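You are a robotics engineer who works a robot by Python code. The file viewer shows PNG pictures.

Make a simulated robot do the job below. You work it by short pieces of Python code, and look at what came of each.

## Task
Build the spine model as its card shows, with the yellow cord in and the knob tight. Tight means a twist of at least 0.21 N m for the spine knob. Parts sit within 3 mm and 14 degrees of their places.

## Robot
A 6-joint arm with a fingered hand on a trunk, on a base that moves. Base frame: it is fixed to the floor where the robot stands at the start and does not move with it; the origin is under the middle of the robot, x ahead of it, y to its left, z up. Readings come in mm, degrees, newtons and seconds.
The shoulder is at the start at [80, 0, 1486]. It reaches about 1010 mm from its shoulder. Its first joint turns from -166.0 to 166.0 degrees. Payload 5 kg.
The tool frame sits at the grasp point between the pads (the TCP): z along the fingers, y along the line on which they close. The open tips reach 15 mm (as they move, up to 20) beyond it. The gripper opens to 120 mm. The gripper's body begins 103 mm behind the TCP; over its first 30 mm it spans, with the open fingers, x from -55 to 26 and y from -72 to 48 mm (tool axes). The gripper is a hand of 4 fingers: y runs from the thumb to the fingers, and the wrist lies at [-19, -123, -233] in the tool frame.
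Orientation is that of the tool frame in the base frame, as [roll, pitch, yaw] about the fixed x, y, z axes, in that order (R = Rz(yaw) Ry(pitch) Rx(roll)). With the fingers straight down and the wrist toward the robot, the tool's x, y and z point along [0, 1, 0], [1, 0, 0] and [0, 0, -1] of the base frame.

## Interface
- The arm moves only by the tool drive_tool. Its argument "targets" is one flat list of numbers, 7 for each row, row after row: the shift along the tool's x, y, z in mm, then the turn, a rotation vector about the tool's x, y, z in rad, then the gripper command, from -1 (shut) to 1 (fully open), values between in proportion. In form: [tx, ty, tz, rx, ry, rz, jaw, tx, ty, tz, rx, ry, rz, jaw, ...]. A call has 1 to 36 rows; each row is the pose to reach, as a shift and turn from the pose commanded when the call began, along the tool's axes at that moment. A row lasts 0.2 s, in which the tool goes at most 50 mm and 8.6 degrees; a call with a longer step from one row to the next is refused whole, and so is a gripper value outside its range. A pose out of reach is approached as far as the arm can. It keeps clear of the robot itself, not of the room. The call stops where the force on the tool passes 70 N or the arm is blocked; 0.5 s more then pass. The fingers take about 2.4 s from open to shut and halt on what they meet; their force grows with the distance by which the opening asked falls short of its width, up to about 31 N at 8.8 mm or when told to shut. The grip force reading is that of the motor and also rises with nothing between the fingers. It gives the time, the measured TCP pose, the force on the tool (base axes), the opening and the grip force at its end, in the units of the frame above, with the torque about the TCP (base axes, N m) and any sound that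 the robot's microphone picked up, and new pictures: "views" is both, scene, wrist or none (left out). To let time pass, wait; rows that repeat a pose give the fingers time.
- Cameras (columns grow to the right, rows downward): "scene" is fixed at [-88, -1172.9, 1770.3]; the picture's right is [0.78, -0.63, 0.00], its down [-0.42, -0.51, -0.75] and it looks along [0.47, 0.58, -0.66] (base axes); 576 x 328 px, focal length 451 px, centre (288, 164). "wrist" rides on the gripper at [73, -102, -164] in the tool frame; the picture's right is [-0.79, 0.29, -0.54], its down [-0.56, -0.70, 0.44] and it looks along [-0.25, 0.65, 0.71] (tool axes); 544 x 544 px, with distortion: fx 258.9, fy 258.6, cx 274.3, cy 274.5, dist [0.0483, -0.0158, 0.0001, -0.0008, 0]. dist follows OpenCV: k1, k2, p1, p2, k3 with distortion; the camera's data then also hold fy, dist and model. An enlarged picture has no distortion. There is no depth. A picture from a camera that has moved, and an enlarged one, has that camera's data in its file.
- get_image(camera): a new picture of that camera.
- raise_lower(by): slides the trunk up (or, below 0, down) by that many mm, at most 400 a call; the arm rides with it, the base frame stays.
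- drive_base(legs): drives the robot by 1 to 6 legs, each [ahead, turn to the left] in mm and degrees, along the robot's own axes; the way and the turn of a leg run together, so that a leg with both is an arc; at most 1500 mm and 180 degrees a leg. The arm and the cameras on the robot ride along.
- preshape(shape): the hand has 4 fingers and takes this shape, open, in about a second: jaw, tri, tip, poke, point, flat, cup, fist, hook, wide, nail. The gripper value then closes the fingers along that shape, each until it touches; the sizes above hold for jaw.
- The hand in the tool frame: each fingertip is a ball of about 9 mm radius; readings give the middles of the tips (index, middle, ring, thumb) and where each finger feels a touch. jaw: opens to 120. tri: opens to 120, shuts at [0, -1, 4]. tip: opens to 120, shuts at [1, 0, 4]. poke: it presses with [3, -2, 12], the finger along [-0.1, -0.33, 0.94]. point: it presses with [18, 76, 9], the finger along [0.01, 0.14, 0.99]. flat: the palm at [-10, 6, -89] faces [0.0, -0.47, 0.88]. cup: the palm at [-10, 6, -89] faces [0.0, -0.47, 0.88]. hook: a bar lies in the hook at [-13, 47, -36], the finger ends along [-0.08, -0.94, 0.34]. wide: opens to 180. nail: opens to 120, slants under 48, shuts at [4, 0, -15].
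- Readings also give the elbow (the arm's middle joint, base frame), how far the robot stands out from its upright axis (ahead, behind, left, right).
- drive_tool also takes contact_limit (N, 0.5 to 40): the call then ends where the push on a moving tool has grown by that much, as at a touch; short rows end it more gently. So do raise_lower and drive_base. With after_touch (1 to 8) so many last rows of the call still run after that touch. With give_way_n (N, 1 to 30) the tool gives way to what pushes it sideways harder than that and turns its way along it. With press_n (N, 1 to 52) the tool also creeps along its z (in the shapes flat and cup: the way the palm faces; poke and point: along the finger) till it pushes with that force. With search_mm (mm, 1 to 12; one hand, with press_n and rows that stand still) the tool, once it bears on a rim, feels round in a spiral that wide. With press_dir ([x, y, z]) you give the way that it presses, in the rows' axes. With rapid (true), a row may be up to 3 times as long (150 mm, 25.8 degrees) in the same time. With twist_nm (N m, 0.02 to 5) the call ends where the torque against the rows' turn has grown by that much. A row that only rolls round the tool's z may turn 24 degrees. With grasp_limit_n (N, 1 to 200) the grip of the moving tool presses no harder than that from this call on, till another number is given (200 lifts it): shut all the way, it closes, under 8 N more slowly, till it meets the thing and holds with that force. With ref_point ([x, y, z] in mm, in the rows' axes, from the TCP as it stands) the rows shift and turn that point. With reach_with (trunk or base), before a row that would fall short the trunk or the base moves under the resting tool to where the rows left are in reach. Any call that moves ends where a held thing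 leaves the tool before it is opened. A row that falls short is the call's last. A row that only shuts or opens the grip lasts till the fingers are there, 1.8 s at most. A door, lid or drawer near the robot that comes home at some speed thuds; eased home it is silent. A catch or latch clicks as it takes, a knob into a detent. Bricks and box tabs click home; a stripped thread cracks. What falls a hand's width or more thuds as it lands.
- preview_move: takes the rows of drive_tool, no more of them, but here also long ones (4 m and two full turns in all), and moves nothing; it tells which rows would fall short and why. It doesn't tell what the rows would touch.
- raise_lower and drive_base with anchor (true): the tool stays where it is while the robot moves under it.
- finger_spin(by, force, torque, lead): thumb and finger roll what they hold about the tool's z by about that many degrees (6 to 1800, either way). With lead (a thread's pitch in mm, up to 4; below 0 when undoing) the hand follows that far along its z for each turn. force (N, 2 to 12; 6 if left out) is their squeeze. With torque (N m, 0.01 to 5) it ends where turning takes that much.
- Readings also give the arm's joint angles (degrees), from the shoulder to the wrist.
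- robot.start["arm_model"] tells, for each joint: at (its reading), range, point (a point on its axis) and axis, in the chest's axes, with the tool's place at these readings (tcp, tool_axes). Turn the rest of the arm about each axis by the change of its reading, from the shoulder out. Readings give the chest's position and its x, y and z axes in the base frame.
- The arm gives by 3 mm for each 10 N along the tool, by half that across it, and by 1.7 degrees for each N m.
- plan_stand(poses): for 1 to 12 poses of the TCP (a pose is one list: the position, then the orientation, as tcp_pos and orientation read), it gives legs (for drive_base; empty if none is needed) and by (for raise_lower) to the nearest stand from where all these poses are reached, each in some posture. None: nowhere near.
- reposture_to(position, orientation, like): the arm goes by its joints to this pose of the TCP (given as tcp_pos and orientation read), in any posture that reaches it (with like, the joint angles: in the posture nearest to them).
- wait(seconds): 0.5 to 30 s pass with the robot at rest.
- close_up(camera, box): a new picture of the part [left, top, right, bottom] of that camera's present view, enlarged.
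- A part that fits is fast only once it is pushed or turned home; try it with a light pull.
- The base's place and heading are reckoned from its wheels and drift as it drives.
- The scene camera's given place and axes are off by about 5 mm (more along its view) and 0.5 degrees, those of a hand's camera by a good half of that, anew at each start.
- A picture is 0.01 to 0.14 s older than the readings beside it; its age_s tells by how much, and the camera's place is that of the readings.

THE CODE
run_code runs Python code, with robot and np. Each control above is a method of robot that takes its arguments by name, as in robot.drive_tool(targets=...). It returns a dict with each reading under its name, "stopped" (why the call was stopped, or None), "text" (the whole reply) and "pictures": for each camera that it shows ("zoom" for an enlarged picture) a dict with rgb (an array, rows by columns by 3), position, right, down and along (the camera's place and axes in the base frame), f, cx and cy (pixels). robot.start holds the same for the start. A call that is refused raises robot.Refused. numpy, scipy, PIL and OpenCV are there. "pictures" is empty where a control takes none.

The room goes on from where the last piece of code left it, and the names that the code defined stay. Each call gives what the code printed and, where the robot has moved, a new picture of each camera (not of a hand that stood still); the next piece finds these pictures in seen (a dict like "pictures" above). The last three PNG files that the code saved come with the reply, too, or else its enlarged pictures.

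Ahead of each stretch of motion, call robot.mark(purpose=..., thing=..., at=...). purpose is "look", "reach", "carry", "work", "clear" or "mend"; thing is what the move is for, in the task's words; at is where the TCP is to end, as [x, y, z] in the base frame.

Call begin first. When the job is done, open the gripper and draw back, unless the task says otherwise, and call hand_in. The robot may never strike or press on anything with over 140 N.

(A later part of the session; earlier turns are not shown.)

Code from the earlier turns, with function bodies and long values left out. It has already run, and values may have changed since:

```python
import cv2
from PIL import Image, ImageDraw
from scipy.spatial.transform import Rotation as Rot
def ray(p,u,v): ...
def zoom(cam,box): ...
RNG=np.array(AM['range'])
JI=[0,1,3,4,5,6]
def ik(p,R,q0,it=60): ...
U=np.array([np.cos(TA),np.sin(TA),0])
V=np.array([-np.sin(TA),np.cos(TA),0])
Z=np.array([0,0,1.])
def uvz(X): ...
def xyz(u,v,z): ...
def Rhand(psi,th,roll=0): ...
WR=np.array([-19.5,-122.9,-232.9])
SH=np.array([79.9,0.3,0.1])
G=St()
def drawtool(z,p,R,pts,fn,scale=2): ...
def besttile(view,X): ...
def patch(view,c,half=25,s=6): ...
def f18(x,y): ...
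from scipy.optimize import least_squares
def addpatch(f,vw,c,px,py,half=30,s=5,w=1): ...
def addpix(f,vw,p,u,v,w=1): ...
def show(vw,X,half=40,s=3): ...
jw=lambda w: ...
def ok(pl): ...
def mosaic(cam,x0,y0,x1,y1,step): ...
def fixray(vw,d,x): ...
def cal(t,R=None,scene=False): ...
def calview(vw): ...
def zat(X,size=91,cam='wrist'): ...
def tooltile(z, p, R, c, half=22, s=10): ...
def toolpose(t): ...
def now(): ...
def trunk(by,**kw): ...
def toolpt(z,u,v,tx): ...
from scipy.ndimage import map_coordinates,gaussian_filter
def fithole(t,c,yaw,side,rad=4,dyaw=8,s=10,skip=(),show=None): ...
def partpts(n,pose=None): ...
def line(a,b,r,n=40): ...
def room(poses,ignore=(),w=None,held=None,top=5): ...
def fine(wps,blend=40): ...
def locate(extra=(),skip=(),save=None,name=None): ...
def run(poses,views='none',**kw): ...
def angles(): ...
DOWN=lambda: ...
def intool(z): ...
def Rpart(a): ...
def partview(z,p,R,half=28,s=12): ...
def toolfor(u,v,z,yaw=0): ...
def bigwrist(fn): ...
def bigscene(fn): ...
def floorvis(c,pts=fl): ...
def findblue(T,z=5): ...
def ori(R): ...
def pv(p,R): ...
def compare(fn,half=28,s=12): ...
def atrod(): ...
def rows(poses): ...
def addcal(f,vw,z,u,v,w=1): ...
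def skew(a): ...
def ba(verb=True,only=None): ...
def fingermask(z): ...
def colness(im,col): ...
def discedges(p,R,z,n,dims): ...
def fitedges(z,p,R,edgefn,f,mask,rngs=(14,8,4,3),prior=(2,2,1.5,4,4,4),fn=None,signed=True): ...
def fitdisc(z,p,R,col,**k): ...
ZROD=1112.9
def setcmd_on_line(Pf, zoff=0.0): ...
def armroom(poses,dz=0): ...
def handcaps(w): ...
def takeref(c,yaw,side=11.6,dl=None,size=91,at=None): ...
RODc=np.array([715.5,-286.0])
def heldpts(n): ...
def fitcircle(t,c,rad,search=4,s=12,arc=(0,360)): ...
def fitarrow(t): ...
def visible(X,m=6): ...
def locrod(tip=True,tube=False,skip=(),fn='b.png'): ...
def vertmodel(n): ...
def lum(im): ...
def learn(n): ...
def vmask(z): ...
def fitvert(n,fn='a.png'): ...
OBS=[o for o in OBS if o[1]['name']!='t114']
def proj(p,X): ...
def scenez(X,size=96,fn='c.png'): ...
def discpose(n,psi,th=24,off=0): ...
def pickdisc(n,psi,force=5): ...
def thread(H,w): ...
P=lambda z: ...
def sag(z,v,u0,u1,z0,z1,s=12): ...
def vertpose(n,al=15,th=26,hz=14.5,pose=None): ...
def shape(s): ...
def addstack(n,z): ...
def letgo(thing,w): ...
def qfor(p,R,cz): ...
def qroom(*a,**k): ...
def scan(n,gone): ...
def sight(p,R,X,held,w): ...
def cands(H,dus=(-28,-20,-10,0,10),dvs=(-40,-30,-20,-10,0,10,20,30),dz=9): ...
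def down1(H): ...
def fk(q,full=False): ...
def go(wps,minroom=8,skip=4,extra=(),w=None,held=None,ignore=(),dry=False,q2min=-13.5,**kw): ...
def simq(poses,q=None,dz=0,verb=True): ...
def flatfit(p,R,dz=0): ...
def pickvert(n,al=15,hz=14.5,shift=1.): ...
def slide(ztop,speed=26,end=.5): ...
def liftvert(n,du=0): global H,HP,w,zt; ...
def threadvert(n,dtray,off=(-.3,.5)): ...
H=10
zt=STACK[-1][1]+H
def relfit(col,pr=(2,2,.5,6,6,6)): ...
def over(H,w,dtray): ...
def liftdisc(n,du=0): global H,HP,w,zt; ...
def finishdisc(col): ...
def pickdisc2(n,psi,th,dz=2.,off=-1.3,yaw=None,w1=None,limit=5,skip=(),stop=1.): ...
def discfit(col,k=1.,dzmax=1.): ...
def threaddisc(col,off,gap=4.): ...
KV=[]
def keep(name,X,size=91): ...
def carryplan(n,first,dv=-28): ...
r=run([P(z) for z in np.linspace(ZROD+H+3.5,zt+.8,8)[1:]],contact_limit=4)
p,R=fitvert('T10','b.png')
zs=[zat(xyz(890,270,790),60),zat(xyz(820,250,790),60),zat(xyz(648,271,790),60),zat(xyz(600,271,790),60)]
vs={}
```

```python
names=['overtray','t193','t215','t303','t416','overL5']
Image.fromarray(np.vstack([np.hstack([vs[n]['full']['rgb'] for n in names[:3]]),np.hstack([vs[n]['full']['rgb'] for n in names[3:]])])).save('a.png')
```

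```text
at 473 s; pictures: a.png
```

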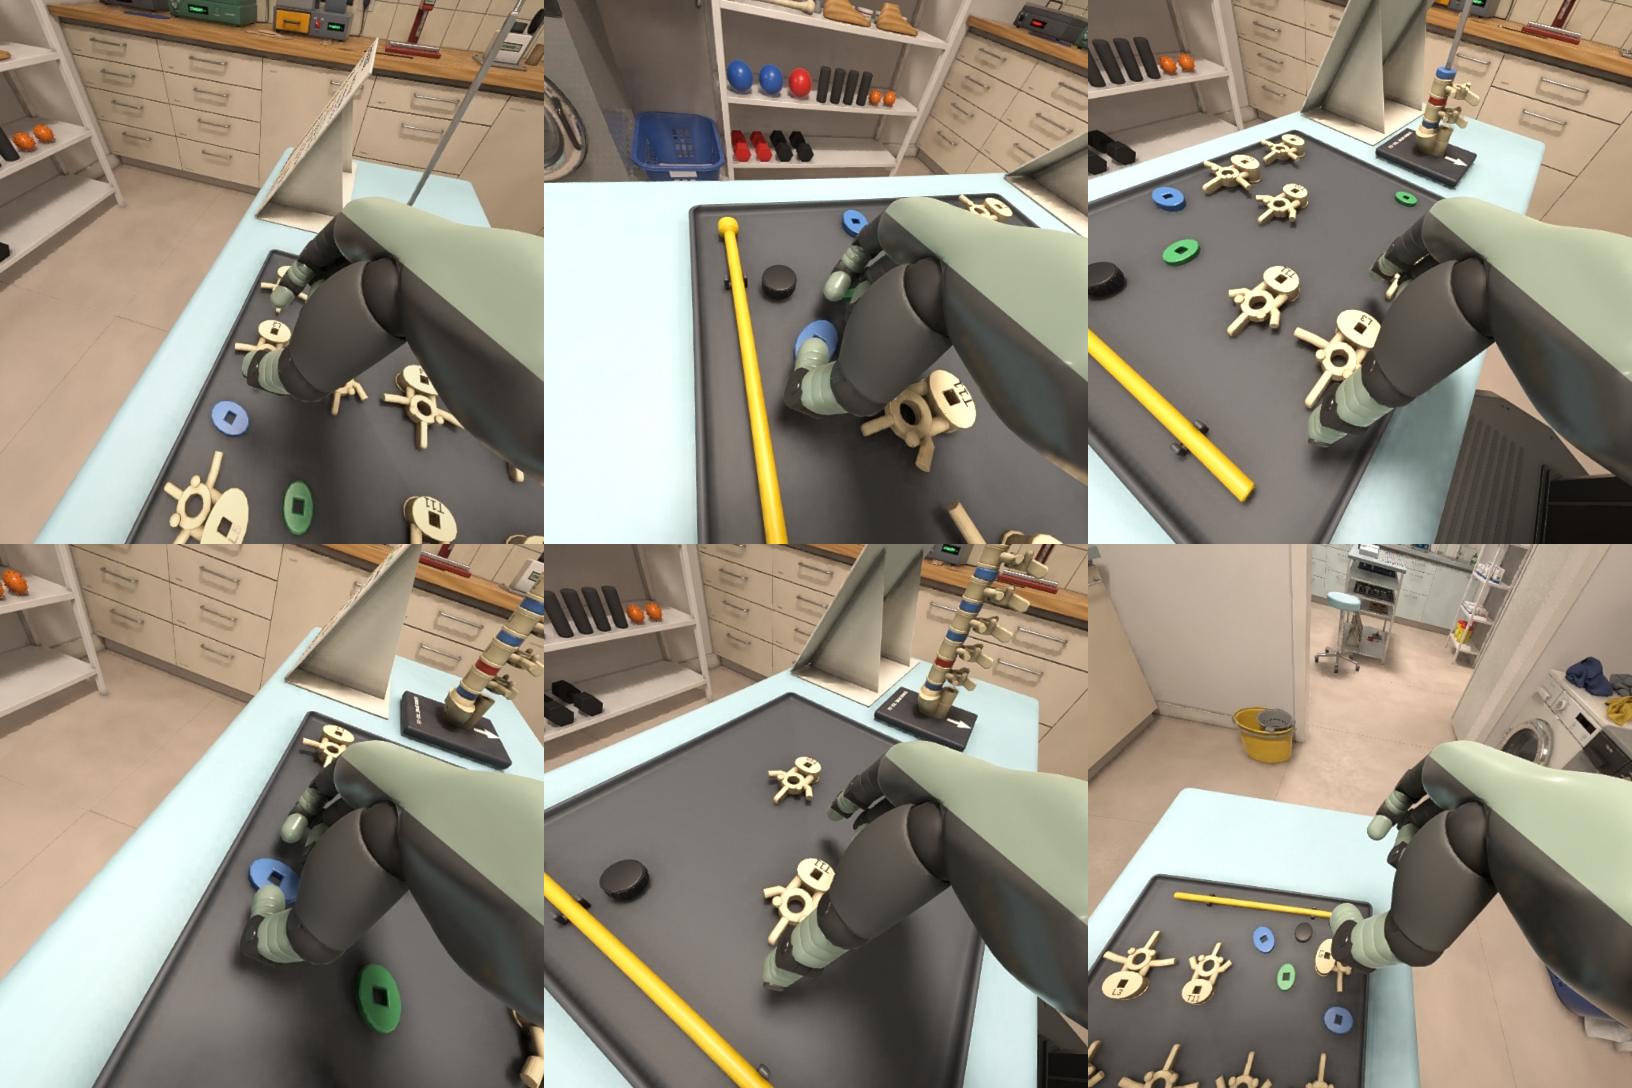

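```python
def ortho(z,u0,u1,v0,v1,h,s=5):
    uu,vv=np.meshgrid(np.arange(u0,u1,1/s),np.arange(v1,v0,-1/s))
    X=uu.reshape(-1,1)*U+vv.reshape(-1,1)*V+h*Z;q=proj(z,X).reshape(*uu.shape,2).astype(np.float32)-.5
    im=cv2.remap(z['rgb'],q[...,0],q[...,1],cv2.INTER_CUBIC)
    im=(255*(im/255.)**.7).astype(np.uint8)
    for u in range(int(np.ceil(u0/10)*10),int(u1),10):
        for v in range(int(np.ceil(v0/10)*10),int(v1),10):
            cv2.circle(im,(int((u-u0)*s),int((v1-v)*s)),1,(255,0,255),-1)
        if u%20==0: cv2.putText(im,str(u),(int((u-u0)*s)-14,12),0,.4,(255,0,0),1)
    for v in range(int(np.ceil(v0/10)*10),int(v1),10): cv2.putText(im,str(v),(0,int((v1-v)*s)+4),0,.4,(255,0,0),1)
    return im
z193=cal(vs['t193']['full'],vs['t193']['R']);z215=cal(vs['t215']['full'],vs['t215']['R'])
Image.fromarray(np.vstack([ortho(z,770,945,205,325,790,6) for z in(z193,KV[2][1])])).save('a.png')
Image.fromarray(np.vstack([ortho(z,560,735,235,325,790,6) for z in(z215,cal(vs['overL5']['full'],vs['overL5']['R']))])).save('b.png')
```

```text
at 473 s; pictures: a.png, b.png
```

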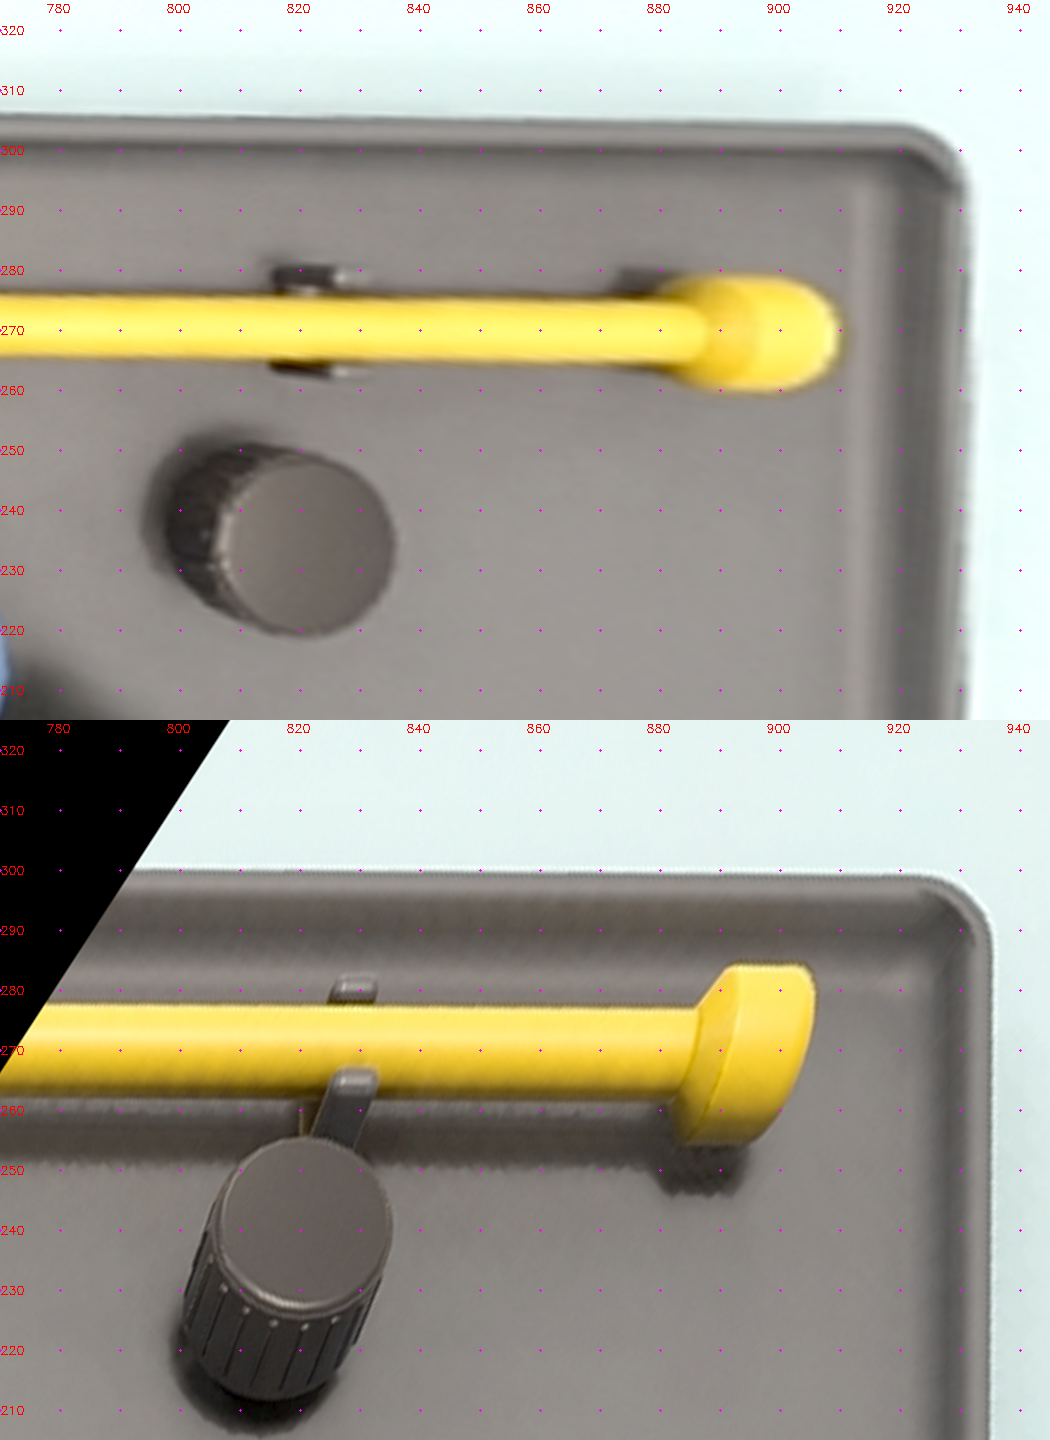

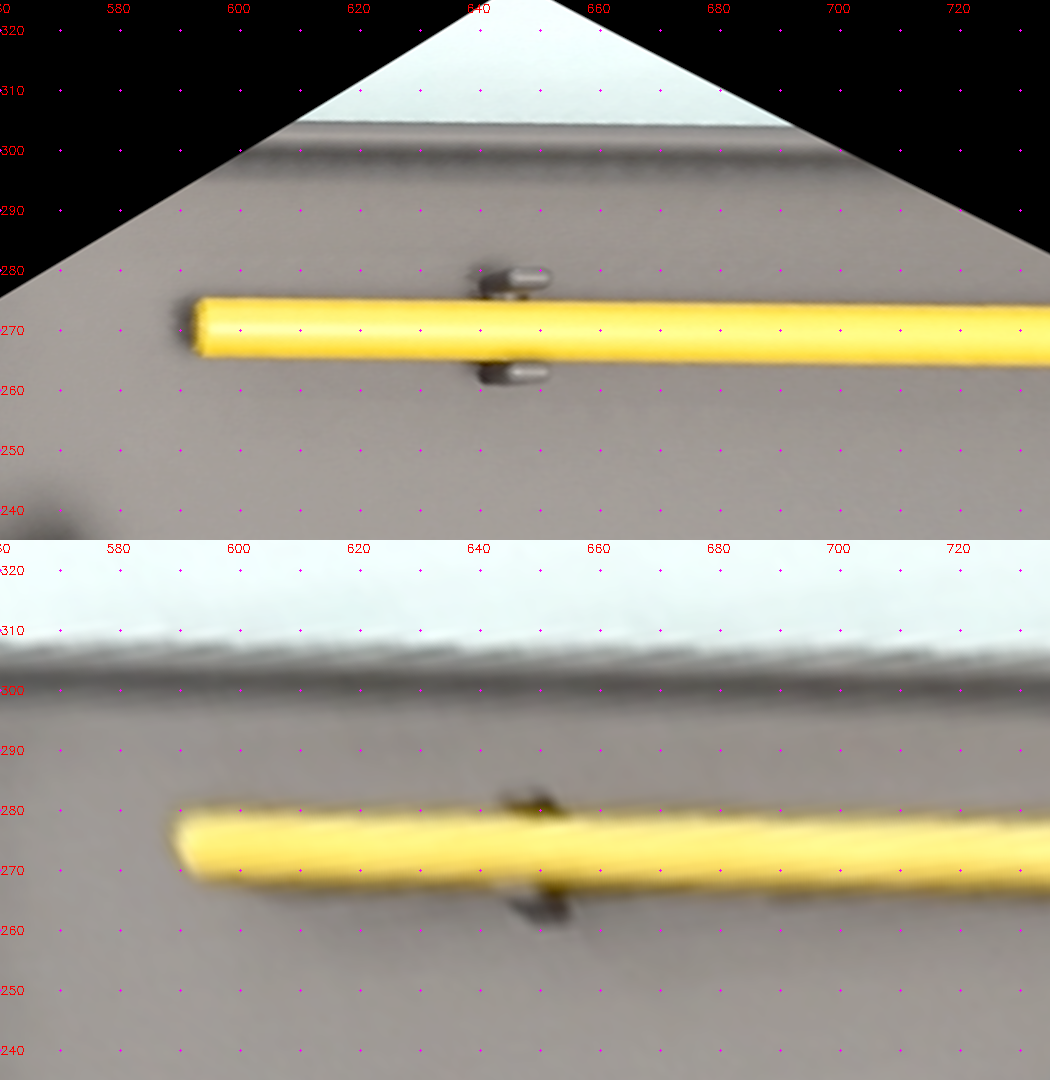

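```python
print(RNG,JI,uvz(G.cp),uvz(G.cR@SH+G.cp),uvz(G.cR[:,0]))
def allq(p,R,cz):
    pc=G.cR.T@(p-np.array([G.cp[0],G.cp[1],cz]));Rc=G.cR.T@R;w_=pc+Rc@WR-SH;az=-np.degrees(np.arctan2(w_[1],w_[0]));out=[]
    for q5 in(-120,-40,40,120):
        for q6 in(-70,70):
            for q7 in(-100,0,100):
                q,e=ik(pc,Rc,[az,10,0,80,q5,q6,q7])
                if e<1e-3 and not any(np.abs(q-o).max()<2 for o in out): out.append(q)
    return [np.round(o).astype(int).tolist() for o in out]
for cz in(1537,1450,1380,1300):
    print('cz',cz)
    print(' pick',allq(xyz(866,270,791),Rhand(0,0),cz))
    for ps in(-30,0,30,60):
        print(' ins',ps,allq(xyz(682,-286,1385),Rhand(ps,90),cz),allq(xyz(682,-286,1122),Rhand(ps,90),cz))
```

```text
[[-164.  164.]
 [ -66.  124.]
 [   0.    0.]
 [   2.  147.]
 [-164.  164.]
 [-115.  115.]
 [-172.  172.]] [0, 1, 3, 4, 5, 6] [ 164.5   29.4 1536.9] [ 244.4   29.5 1537. ] [ 1. -0. -0.]
cz 1537
 pick []
 ins -30 [[17, 3, 0, 136, -57, -65, 123], [17, 3, 0, 136, 123, 65, -57]] [[17, -10, 0, 102, 92, 50, -3]]
 ins 0 [[43, -1, 0, 141, 8, -50, 85]] [[43, -14, 0, 105, 77, -6, 13], [43, -14, 0, 105, -103, 6, -167]]
 ins 30 [[62, 10, 0, 127, 63, -67, 53], [62, 10, 0, 127, -117, 67, -127]] [[62, -1, 0, 94, 89, -55, 3]]
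 ins 60 [[65, 26, 0, 102, -91, 88, -142], [65, 26, 0, 102, 89, -88, 38]] [[65, 19, 0, 67, 90, -88, -4]]
cz 1450
 pick []
 ins -30 [[17, 15, 0, 142, -52, -75, 108], [17, 15, 0, 142, 128, 75, -72]] [[17, -9, 0, 116, -76, -52, 159], [17, -9, 0, 116, 104, 52, -21]]
 ins 0 [[43, 12, 0, 147, 7, -70, 88]] [[43, -13, 0, 119, -159, 17, -111], [43, -13, 0, 120, 21, -17, 69]]
 ins 30 [[62, 20, 0, 132, 58, -75, 67], [62, 20, 0, 132, -122, 75, -113]] [[62, -1, 0, 107, 79, -56, 20], [62, -1, 0, 107, -101, 56, -160]]
 ins 60 [[65, 33, 0, 107, -92, 89, -130], [65, 33, 0, 107, 88, -89, 50]] [[65, 18, 0, 83, -90, 88, -169], [65, 18, 0, 83, 90, -88, 11]]
cz 1380
 pick []
 ins -30 [[17, 27, 0, 144, -50, -84, 97], [17, 27, 0, 144, 130, 84, -83]] [[17, -6, 0, 125, -68, -56, 144], [17, -6, 0, 125, 112, 56, -36]]
 ins 0 [] [[43, -10, 0, 129, 13, -29, 79]]
 ins 30 [[62, 30, 0, 134, -124, 81, -103], [62, 30, 0, 134, 56, -81, 77]] [[62, 2, 0, 117, 71, -60, 34], [62, 2, 0, 117, -109, 60, -146]]
 ins 60 [[65, 40, 0, 108, -92, 89, -121], [65, 40, 0, 108, 88, -89, 59]] [[65, 20, 0, 92, -91, 88, -158], [65, 20, 0, 92, 89, -88, 22]]
cz 1300
 pick []
 ins -30 [[17, 42, 0, 143, -50, -93, 86], [17, 42, 0, 143, 130, 93, -94]] [[17, 0, 0, 134, -59, -62, 128], [17, 0, 0, 134, 121, 62, -52]]
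 ins 0 [] [[43, -4, 0, 138, 9, -45, 84]]
 ins 30 [[62, 43, 0, 133, -125, 88, -93], [62, 43, 0, 133, 55, -88, 87]] [[62, 8, 0, 125, 65, -65, 48], [62, 8, 0, 125, -115, 65, -132]]
 ins 60 [[65, 50, 0, 107, -92, 89, -113], [65, 50, 0, 107, 88, -89, 67]] [[65, 24, 0, 100, -91, 88, -146], [65, 24, 0, 100, 89, -88, 34]]
at 473 s; pictures: none, as the robot has not moved
```

```python
print(G.r['text'])
sc=robot.get_image(camera='scene')['pictures']['scene']
z=zoom('scene',[60,110,400,304]);Image.fromarray(cv2.resize(z['rgb'],None,fx=2,fy=2,interpolation=cv2.INTER_CUBIC)).save('a.png')
for cz in(1537,1450,1380,1300,1220):
    print('cz',cz)
    print(' pick10',allq(xyz(866,270,791),Rhand(0,10),cz),' pick180',allq(xyz(866,270,791),Rhand(180,0),cz))
    for ps in(-30,0,30,60,90):
        print(' knob',ps,allq(xyz(817,235,791),Rhand(ps,0),cz),allq(xyz(*RODc,1112),Rhand(ps,0),cz))
```

```text
time_s: 473.4
tcp_pos: [560.0, -515.3, 1093.3]
orientation: [179.8, -26.5, 83.9]
contact_force: [0.0, 1.0, 1.3]
ft_torque: [-0.01, 0.02, 0.0]
width: 52.7
gripper_force: 9.1
shape: tip
fingertips: [[0.0, 33.2, 4.7], [-11.5, -1.6, -69.8], [-32.6, -4.6, -77.8], [-0.1, -39.3, 4.1]]
touch: [[0.0, 27.2, 4.9], -, -, [0.9, -32.7, 1.2]]
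joint angles: [51.6, 34.0, 0.0, 74.5, 47.0, -107.5, -41.6]
elbow: [320.4, -304.2, 1219.4]
joints allow a turn about the tool's z of: [90.0, -30.0]
trunk travel left (down, up): [-816.0, 24.0]
robot x, y, heading: [162.3, -34.7, -21.0]
stands out: [605.0, 296.0, 338.0, 533.0]
chest position: [164.5, -29.5, 1536.9]
chest axes: [[0.9369, -0.3497, -0.0001], [0.3497, 0.9369, 0.0001], [0.0001, -0.0001, 1.0]]
cz 1537
 pick10 []  pick180 []
 knob -30 [] []
 knob 0 [] [[23, 23, 0, 103, -35, -106, 51], [23, 23, 0, 103, 145, 106, -129]]
 knob 30 [] [[29, 18, 0, 111, -18, -96, 24], [29, 18, 0, 111, 162, 96, -156]]
 knob 60 [[-29, 28, 0, 39, -40, -53, 80], [-29, 28, 0, 39, 140, 53, -100]] [[37, 17, 0, 112, 4, -92, -6]]
 knob 90 [[-23, 20, 0, 51, -22, -39, 35], [-23, 20, 0, 51, 158, 39, -145]] [[44, 22, 0, 105, 25, -97, -34], [44, 22, 0, 105, -155, 97, 146]]
cz 1450
 pick10 []  pick180 []
 knob -30 [] []
 knob 0 [] []
 knob 30 [[-32, 33, 0, 46, -37, -82, 98], [-32, 33, 0, 46, 143, 82, -82]] [[29, 26, 0, 117, -19, -108, 19], [29, 26, 0, 117, 161, 108, -161]]
 knob 60 [[-29, 21, 0, 65, -34, -69, 66], [-29, 21, 0, 65, 146, 69, -114]] [[37, 25, 0, 117, 5, -106, -5]]
 knob 90 [[-23, 16, 0, 73, -16, -55, 28], [-23, 16, 0, 73, 164, 55, -152]] [[44, 29, 0, 110, 26, -109, -29], [44, 29, 0, 110, -154, 109, 151]]
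cz 1380
 pick10 []  pick180 [[-11, 48, 0, 29, 38, -74, -90], [-11, 48, 0, 29, -142, 74, 90]]
 knob -30 [] []
 knob 0 [[-31, 45, 0, 36, -32, -100, 121], [-31, 45, 0, 36, 148, 100, -59]] []
 knob 30 [[-32, 30, 0, 62, -37, -93, 90], [-32, 30, 0, 62, 143, 93, -90]] []
 knob 60 [[-29, 20, 0, 78, -32, -79, 59], [-29, 20, 0, 78, 148, 79, -121]] []
 knob 90 [[-23, 15, 0, 85, -15, -67, 24]] []
cz 1300
 pick10 [[-33, 48, 0, 41, -36, -102, 122], [-33, 48, 0, 41, 144, 102, -58]]  pick180 [[-11, 44, 0, 51, 36, -88, -79], [-11, 44, 0, 51, -144, 88, 101]]
 knob -30 [[-28, 59, 0, 21, -20, -111, 146], [-28, 59, 0, 21, 160, 111, -34]] []
 knob 0 [[-31, 42, 0, 55, -34, -113, 111], [-31, 42, 0, 55, 146, 113, -69]] []
 knob 30 [[-32, 31, 0, 75, -38, -103, 82], [-32, 31, 0, 75, 142, 103, -98]] []
 knob 60 [[-29, 22, 0, 89, -31, -90, 53], [-29, 22, 0, 89, 149, 90, -127]] []
 knob 90 [[-23, 18, 0, 96, -14, -79, 21]] []
cz 1220
 pick10 [[-33, 48, 0, 55, -39, -113, 114], [-33, 48, 0, 55, 141, 113, -66]]  pick180 [[-11, 45, 0, 62, 37, -98, -71], [-11, 45, 0, 62, -143, 98, 109]]
 knob -30 [] []
 knob 0 [] []
 knob 30 [[-32, 34, 0, 83, -41, -112, 74], [-32, 34, 0, 83, 139, 112, -106]] []
 knob 60 [[-29, 26, 0, 97, -31, -100, 47], [-29, 26, 0, 97, 149, 100, -133]] []
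 knob 90 [[-23, 22, 0, 104, -13, -91, 18]] []
at 473 s; pictures: a.png
```

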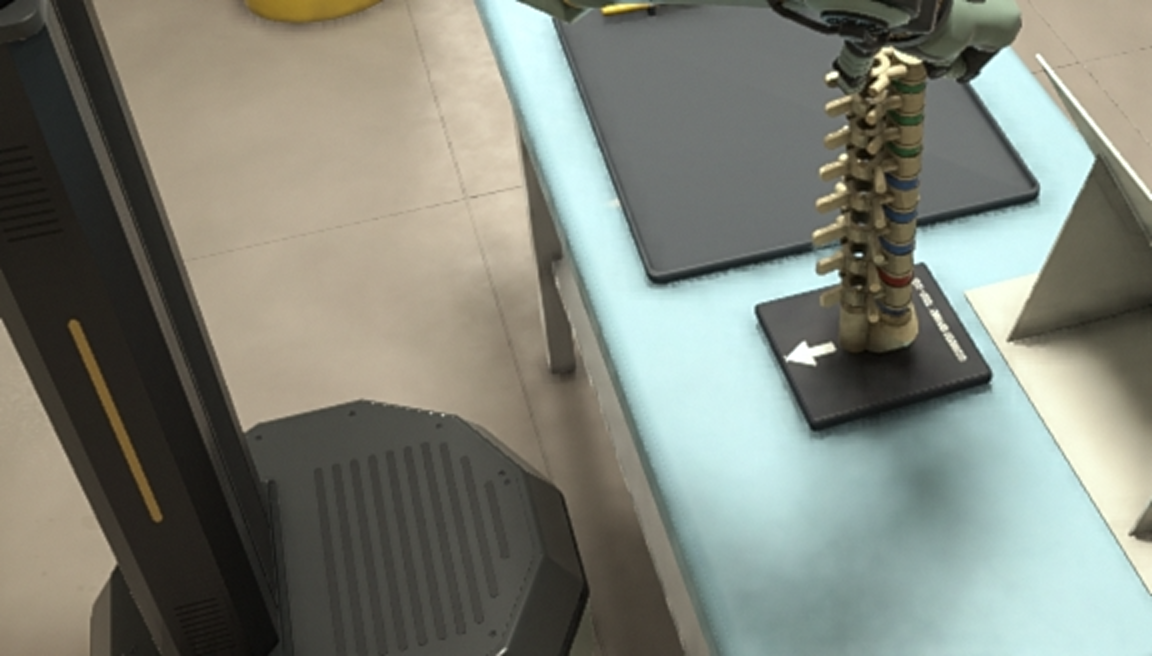

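```python
def q1(p,R,cz,q0):
    q,e=ik(G.cR.T@(p-np.array([G.cp[0],G.cp[1],cz])),G.cR.T@R,q0);return np.round(q).astype(int)[[1,3,5]].tolist() if e<1e-3 else None
for th,ro in((0,0),(4,0),(4,4),(4,-4),(6,3),(6,0),(8,0),(8,3),(6,6)):
    R=Rhand(0,th,ro);print(th,ro,'thumb dz',round((R@np.array([0,-14,0]))[2],1),[(cz,q1(xyz(866,270,792),R,cz,[-33,48,0,41,-36,-102,122]),q1(xyz(866,270,830),R,cz,[-33,48,0,41,-36,-102,122])) for cz in(1270,1300,1330)])
print(robot.plan_stand(poses=[list(xyz(866,270,791))+list(Rot.from_matrix(Rhand(0,0)).as_euler('xyz',degrees=True))]))
```

```text
0 0 thumb dz 0.0 [(1270, [59, 27, -104], [57, 37, -111]), (1300, None, [58, 30, -106]), (1330, None, None)]
4 0 thumb dz 0.0 [(1270, [53, 38, -106], [53, 45, -112]), (1300, [55, 29, -100], [53, 39, -108]), (1330, None, [54, 32, -102])]
4 4 thumb dz 1.0 [(1270, [51, 44, -107], [51, 50, -113]), (1300, [51, 38, -102], [51, 46, -109]), (1330, [54, 28, -96], [51, 40, -104])]
4 -4 thumb dz -1.0 [(1270, [57, 28, -104], [55, 38, -111]), (1300, None, [56, 31, -106]), (1330, None, [63, 13, -96])]
6 3 thumb dz 0.7 [(1270, [49, 46, -107], [50, 52, -112]), (1300, [50, 40, -102], [49, 47, -108]), (1330, [52, 31, -97], [50, 42, -104])]
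6 0 thumb dz -0.0 [(1270, [51, 41, -107], [51, 48, -112]), (1300, [52, 34, -101], [51, 43, -108]), (1330, [56, 20, -93], [52, 36, -103])]
8 0 thumb dz 0.0 [(1270, [49, 45, -107], [49, 51, -112]), (1300, [50, 38, -102], [49, 46, -108]), (1330, [53, 28, -96], [50, 40, -103])]
8 3 thumb dz 0.7 [(1270, [48, 49, -107], [48, 54, -112]), (1300, [48, 43, -103], [48, 50, -108]), (1330, [49, 36, -97], [48, 45, -104])]
6 6 thumb dz 1.5 [(1270, [48, 50, -108], [48, 55, -113]), (1300, [48, 45, -103], [48, 51, -109]), (1330, [49, 37, -98], [48, 46, -104])]
{'stopped': None, 'text': 'legs: [[0.0, -90.0], [-300.0, 0.0], [0.0, 90.0]]\nby: -300.0', 'legs': [[0.0, -90.0], [-300.0, 0.0], [0.0, 90.0]], 'by': -300.0, 'pictures': {}}
at 473 s; pictures: scene, wrist
```

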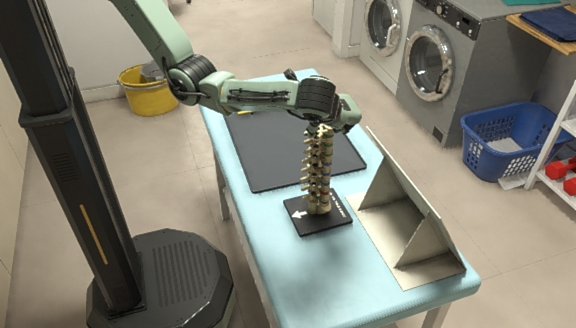

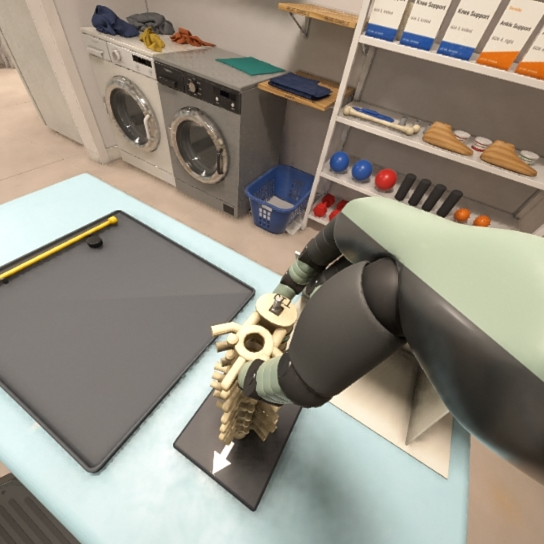

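```python
pa,Ra=G.cmd
robot.mark(purpose='clear',thing='vertebra T10',at=list(pa+Z*45))
run([(pa,Ra,jw(78))]*2,grasp_limit_n=200);addstack('T10',zt)
compare('a.png');p,R=fitvert('T10',None);locrod(tip=True,fn=None)
print('T10 top',uvz(G.wp+G.tR@p),'rot',uvz(np.degrees(Rot.from_matrix(G.tR@R@Rpart(0).T).as_rotvec())))
Image.fromarray(cv2.resize(zat(G.tp+G.tR@(G.hp+G.hR@np.array([-18,0,-4])),100)['rgb'],None,fx=2,fy=2,interpolation=cv2.INTER_CUBIC)).save('b.png')
keep('T10seated',xyz(684,-286,1094),91)
RC=Rhand(0,4,4)
wps=[(pa+Z*22,Ra,jw(84),10),(pa+Z*46+V*4,Rhand(98,26),jw(90),20),(xyz(725,-150,1145),Rhand(60,22),jw(100),80),(xyz(866,270,1079),RC,1)]
go(wps,minroom=3,skip=0,dry=True)
```

```text
t 475.0 uvz [ 703.8 -289.2 1093.4] ori [179.8, -26.4, 83.9] F [-0.2, -0.5, -0.2] T [0.0, 0.0, 0.02] w 78.1 gf 0.0 q [51.6, 34.0, 0.0, 74.6, 46.9, -107.5, -41.6] stopped None
    mean force: [0.27, 0.05, -0.1]
    fingertips: [[0.4, 47.9, 5.2], [-12.3, -3.6, -56.4], [-33.2, -9.0, -65.9], [-0.5, -48.1, 4.2]]
    joints allow a turn about the tool's z of: [90.0, -30.0]
cmd [ 702.9 -290.5 1093.6] read [ 703.8 -289.2 1093.4] cam [ 702.5 -290.8 1094.4] rot cam-cmd [-0.0, 0.18, 0.28]
  fit shift [-0.67, 0.46, -0.16] turn [0.4, -1.8, 1.3] n 105 med px 0.3
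cmd [ 702.9 -290.5 1093.6] read [ 703.8 -289.2 1093.4] cam [ 702.5 -290.8 1094.4] rot cam-cmd [-0.0, 0.18, 0.28]
delta [0. 0. 0.] world tool [ 702.5 -290.8 1094.4] minus cmd [-0.4 -0.4  0.8] []
ROD delta [ 0.4 -1.  -0.6] world tool [ 702.9 -291.8 1093.8] minus cmd [ 0.  -1.3  0.2] [('arrow', 0.89), ('tip', 0.03)]
T10 top [ 714.5 -286.5 1099.5] rot [ 0.9 -1.6  0.6]
rows 20 ikerr 0.0001 maxstep 12.6 min [ -30.8    9.     0.    47.5  -36.  -112.9  -40.4] max [ 51.7  50.6   0.  125.5  47.8 -94.9 114.1] end [ -30.8   50.6    0.    47.5  -32.  -110.2  114.1]
arm room [('stack', (152, 0)), ('rod', (175, 0)), ('card', (293, 0))]
room [('stack', (3.8, 'thumb', 0)), ('rod', (17.5, 'middle', 0)), ('card', (103.5, 'index', 0)), ('cord', (269.9, 'index', 59)), ('knob', (270.5, 'index', 59))]
dry ok
at 475 s; pictures: scene, wrist, a.png, b.png
```

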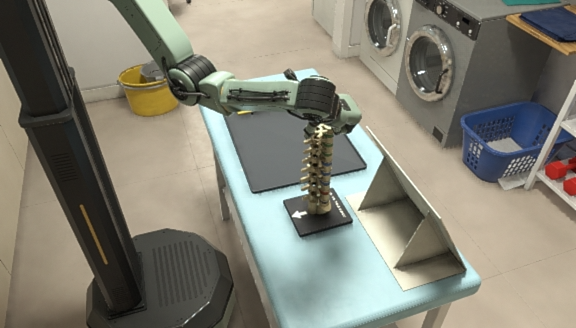

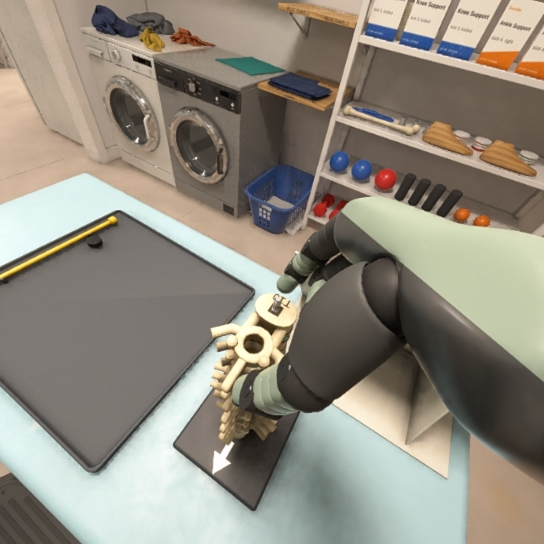

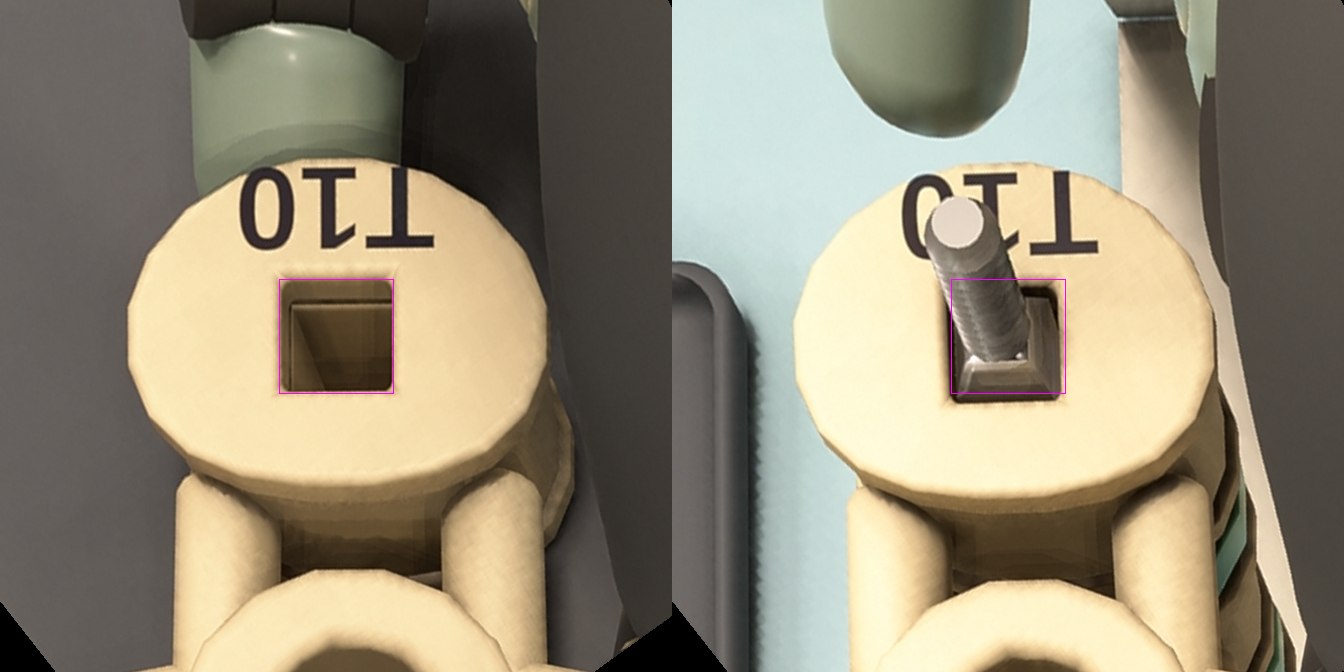

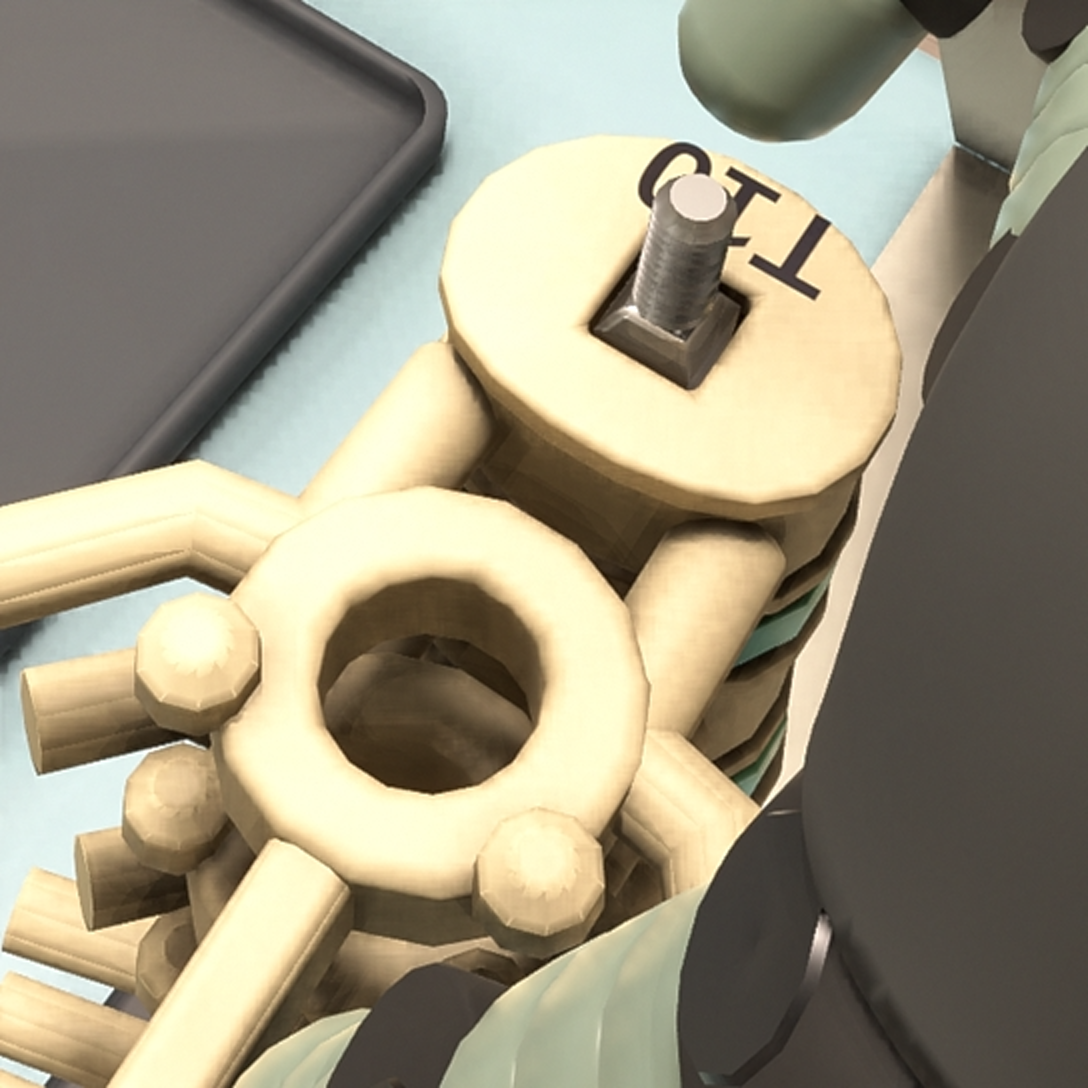

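```python
robot.mark(purpose='reach',thing='yellow cord',at=list(xyz(866,270,842)))
if go(wps,minroom=3,skip=0):
    shape('tri');print(G.r['fingertips'],G.r['width'])
    trunk(-237);now()
    scenez(xyz(*RODc,1075),96,'a.png');scenez(xyz(700,-286,860),96,'b.png')
```

```text
rows 20 ikerr 0.0001 maxstep 12.6 min [ -30.8    9.     0.    47.5  -36.  -112.9  -40.4] max [ 51.7  50.6   0.  125.5  47.8 -94.9 114.1] end [ -30.8   50.6    0.    47.5  -32.  -110.2  114.1]
arm room [('stack', (152, 0)), ('rod', (175, 0)), ('card', (293, 0))]
room [('stack', (3.8, 'thumb', 0)), ('rod', (17.5, 'middle', 0)), ('card', (103.5, 'index', 0)), ('cord', (269.9, 'index', 59)), ('knob', (270.5, 'index', 59))]
t 479.5 uvz [ 865.8  270.3 1077.1] ori [-176.2, -3.8, -20.3] F [0.1, 0.7, -0.4] T [0.01, 0.04, 0.0] w 110.1 gf 0.0 q [-31.0, 50.8, 0.0, 46.9, -32.1, -110.0, 114.1] stopped None
    fingertips: [[0.4, 68.2, 2.9], [-12.3, -3.6, -56.4], [-33.2, -9.0, -65.9], [0.3, -69.5, 1.4]]
    joints allow a turn about the tool's z of: [20.0, -220.0]
[[10.8, 69.6, 3.8], [-11.2, 64.3, 4.9], [-33.2, -9.0, -65.9], [0.1, -69.9, 2.0]] 115.5
t 484.2 uvz [865.6 270.3 841.5] ori [-176.1, -3.9, -20.3] F [0.2, -0.3, 1.2] T [0.03, 0.01, 0.01] w 113.5 gf 0.0 q [-30.9, 50.5, 0.0, 47.2, -32.0, -109.9, 114.1] stopped None
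    fingertips: [[12.0, 69.5, 3.6], [-12.4, 68.9, 4.9], [-33.2, -9.0, -65.9], [0.1, -69.9, 2.0]]
chest [ 166.2   30.  1302.5]
cmd [866.  270.  844.2] read [865.6 270.3 841.5] cam [866.4 270.  839.6] rot cam-cmd [-0.14, 0.1, 0.13]
at 485 s; pictures: scene, wrist, a.png, b.png
```

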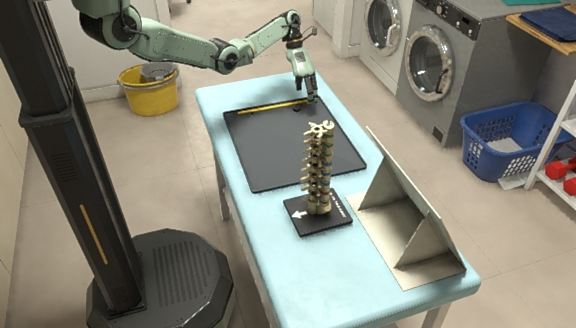

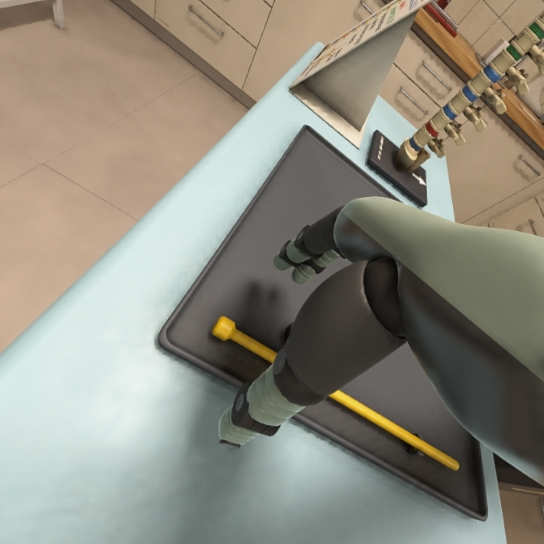

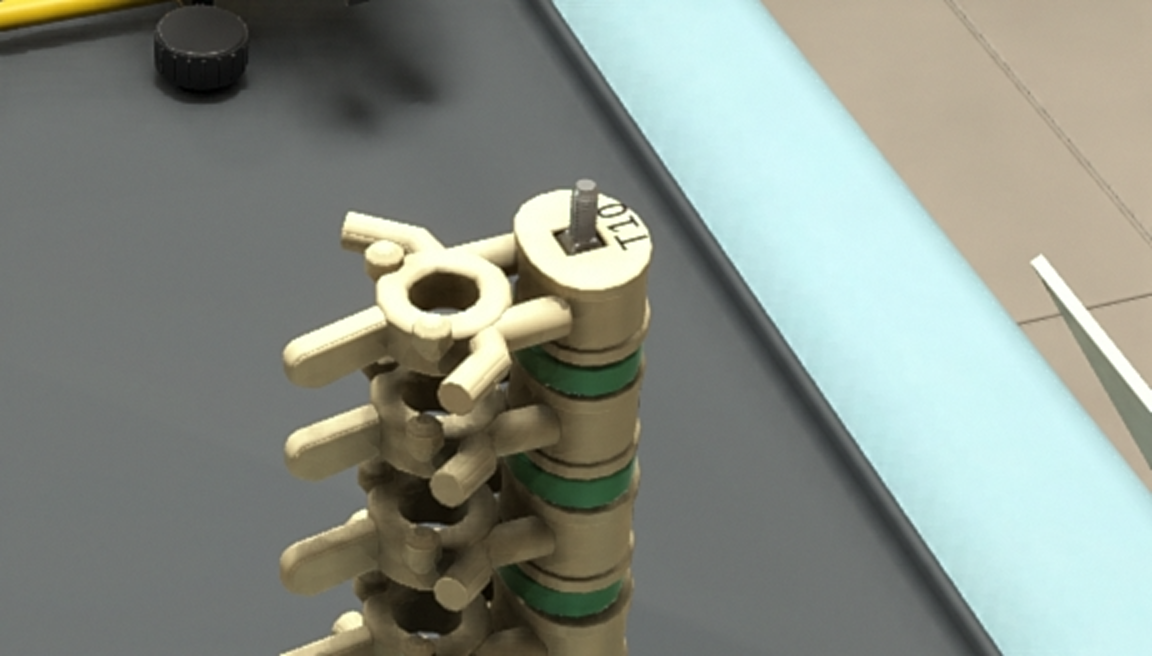

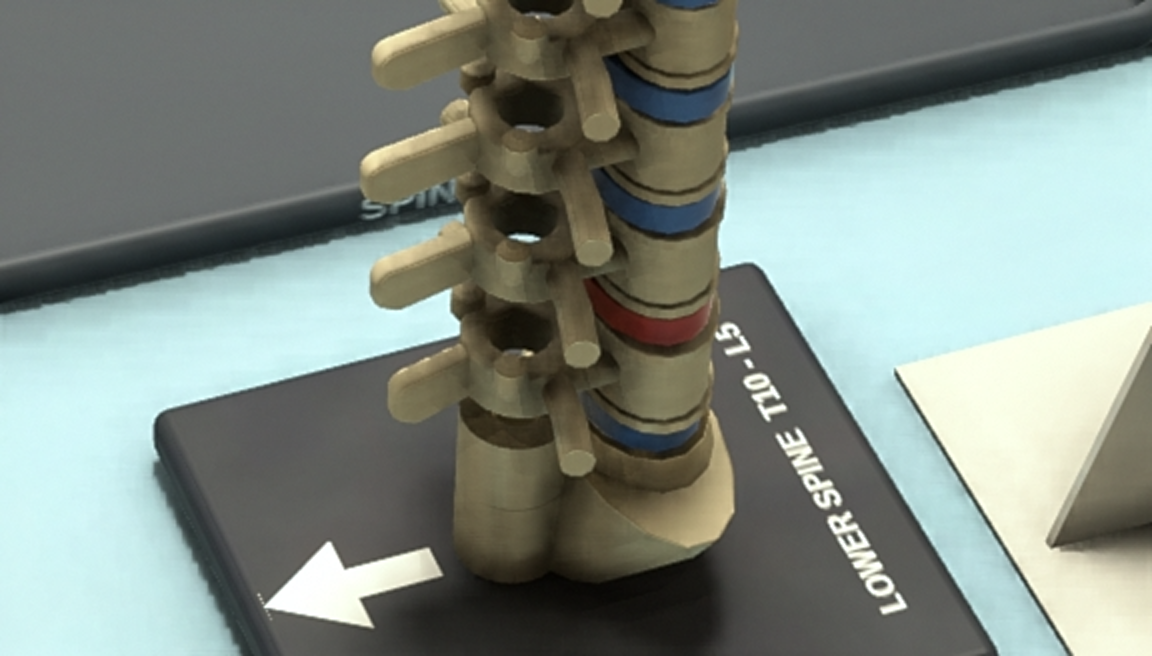

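```python
def yel(rgb):
    f=rgb.astype(float);return (np.minimum(f[...,0],f[...,1]*1.25)-f[...,2])/(f[...,0]+25)
def ycont(z,step=5,thr=.42,mask=None):
    f=rgb=z['rgb'].astype(float);y=gaussian_filter(yel(z['rgb']),.6);m=(y>thr).astype(np.uint8)
    m=cv2.morphologyEx(m,cv2.MORPH_OPEN,np.ones((3,3),np.uint8));cs,_=cv2.findContours(m,cv2.RETR_EXTERNAL,cv2.CHAIN_APPROX_NONE);out=[]
    g=gaussian_filter(np.minimum(f[...,0],f[...,1]*1.25)-f[...,2],.6);Hh,Ww=m.shape
    for c in cs:
        c=c[:,0].astype(float)
        if len(c)<40: continue
        for i in range(0,len(c),step):
            p=c[i];t=c[(i+3)%len(c)]-c[i-3]
            if p.min()<6 or p[0]>Ww-7 or p[1]>Hh-7 or np.linalg.norm(t)<3: continue
            t/=np.linalg.norm(t);n=np.array([t[1],-t[0]]);s=np.arange(-4,4.01,.25);S=p+s[:,None]*n;pr=map_coordinates(g,[S[:,1],S[:,0]],order=1,mode='nearest')
            d=np.abs(pr[4:]-pr[:-4]);k=d.argmax();ww=np.maximum(d-.6*d[k],0);out.append(p+n*(ww@s[2:-2])/max(ww.sum(),1e-9)+.5)
    return np.array(out).reshape(-1,2)
def sdpoly(P2,poly):
    d=np.full(P2.shape[:-1],1e9)
    for a,b in zip(poly,poly[1:]):
        e=b-a;t=np.clip(((P2-a)@e)/(e@e),0,1);d=np.minimum(d,np.linalg.norm(P2-a-t[...,None]*e,axis=-1))
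    ins=(P2[...,0]>poly[0,0])&(P2[...,0]<poly[-1,0])&(P2[...,1]<np.interp(P2[...,0],poly[1:-1,0],poly[1:-1,1]))
    return np.where(ins,-d,d)
CD=dict(L=307.,r=5.,rb=9.25,hb=12.5,hc=4.)
def cprof(c): return np.array([(0,0),(1e-4,c['rb']-.7),(.7,c['rb']),(c['hb'],c['rb']),(c['hb']+c['hc'],c['r']),(c['L']-.9,c['r']),(c['L']-1e-4,c['r']-.9),(c['L'],0)],float)
def cres(B,T,c,O,D):
    d=(T-B)/np.linalg.norm(T-B);k=D@d;w0=O-B;t=(k*(w0@d)-(w0*D).sum(1))/(1-k*k);ts=t[:,None]+np.arange(-26,26.1,.5)
    X=O[:,None]+ts[...,None]*D[:,None]-B;s=X@d;r=np.linalg.norm(X-s[...,None]*d,axis=-1)
    return sdpoly(np.stack([s,r],-1),cprof(c)).min(1)
def crays(zs,step=6):
    O=[];D=[];I=[]
    for i,z in enumerate(zs):
        for p in ycont(z,step): o,d=ray(z,*p);O.append(o);D.append(d);I.append((i,*p))
    return np.array(O),np.array(D),np.array(I)
def cshow(zs,I,e,fn):
    ims=[z['rgb'].copy() for z in zs]
    for (i,x,y),q in zip(I,e): cv2.circle(ims[int(i)],(int(x),int(y)),1,(255,0,255) if abs(q)<.35 else (0,0,255),-1)
    h=max(i.shape[0] for i in ims);Image.fromarray(np.hstack([np.pad(i,((0,h-i.shape[0]),(0,0),(0,0))) for i in ims])).save(fn)
zs=[zat(xyz(880,269.5,790),100),zat(xyz(720,270,790),100),zat(xyz(615,270.5,790),91)]
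O_,D_,I_=crays(zs);print(len(O_))
def mk(x):
    c=dict(L=x[3],r=x[4],rb=x[5],hb=x[6],hc=x[7]);B=xyz(x[0],x[1],790);return B,xyz(x[0]-x[3],x[2],790),c
x=np.array([900.5,269.3,270.7,307,5,9.25,12.5,4]);
for fs in(2,.5,.15): x=least_squares(lambda x:cres(*mk(x),O_,D_),x,loss='cauchy',f_scale=fs).x
e=cres(*mk(x),O_,D_);print(np.round(x,2).tolist(),np.median(abs(e)),uvz(zs[0]['position']));cshow(zs,I_,e,'a.png')
```

```text
467
[899.24, 270.07, 273.09, 305.06, 4.93, 9.32, 12.33, 4.02] 0.016879708212633737 [ 928.   360.5 1013.5]
at 487 s; pictures: a.png
```

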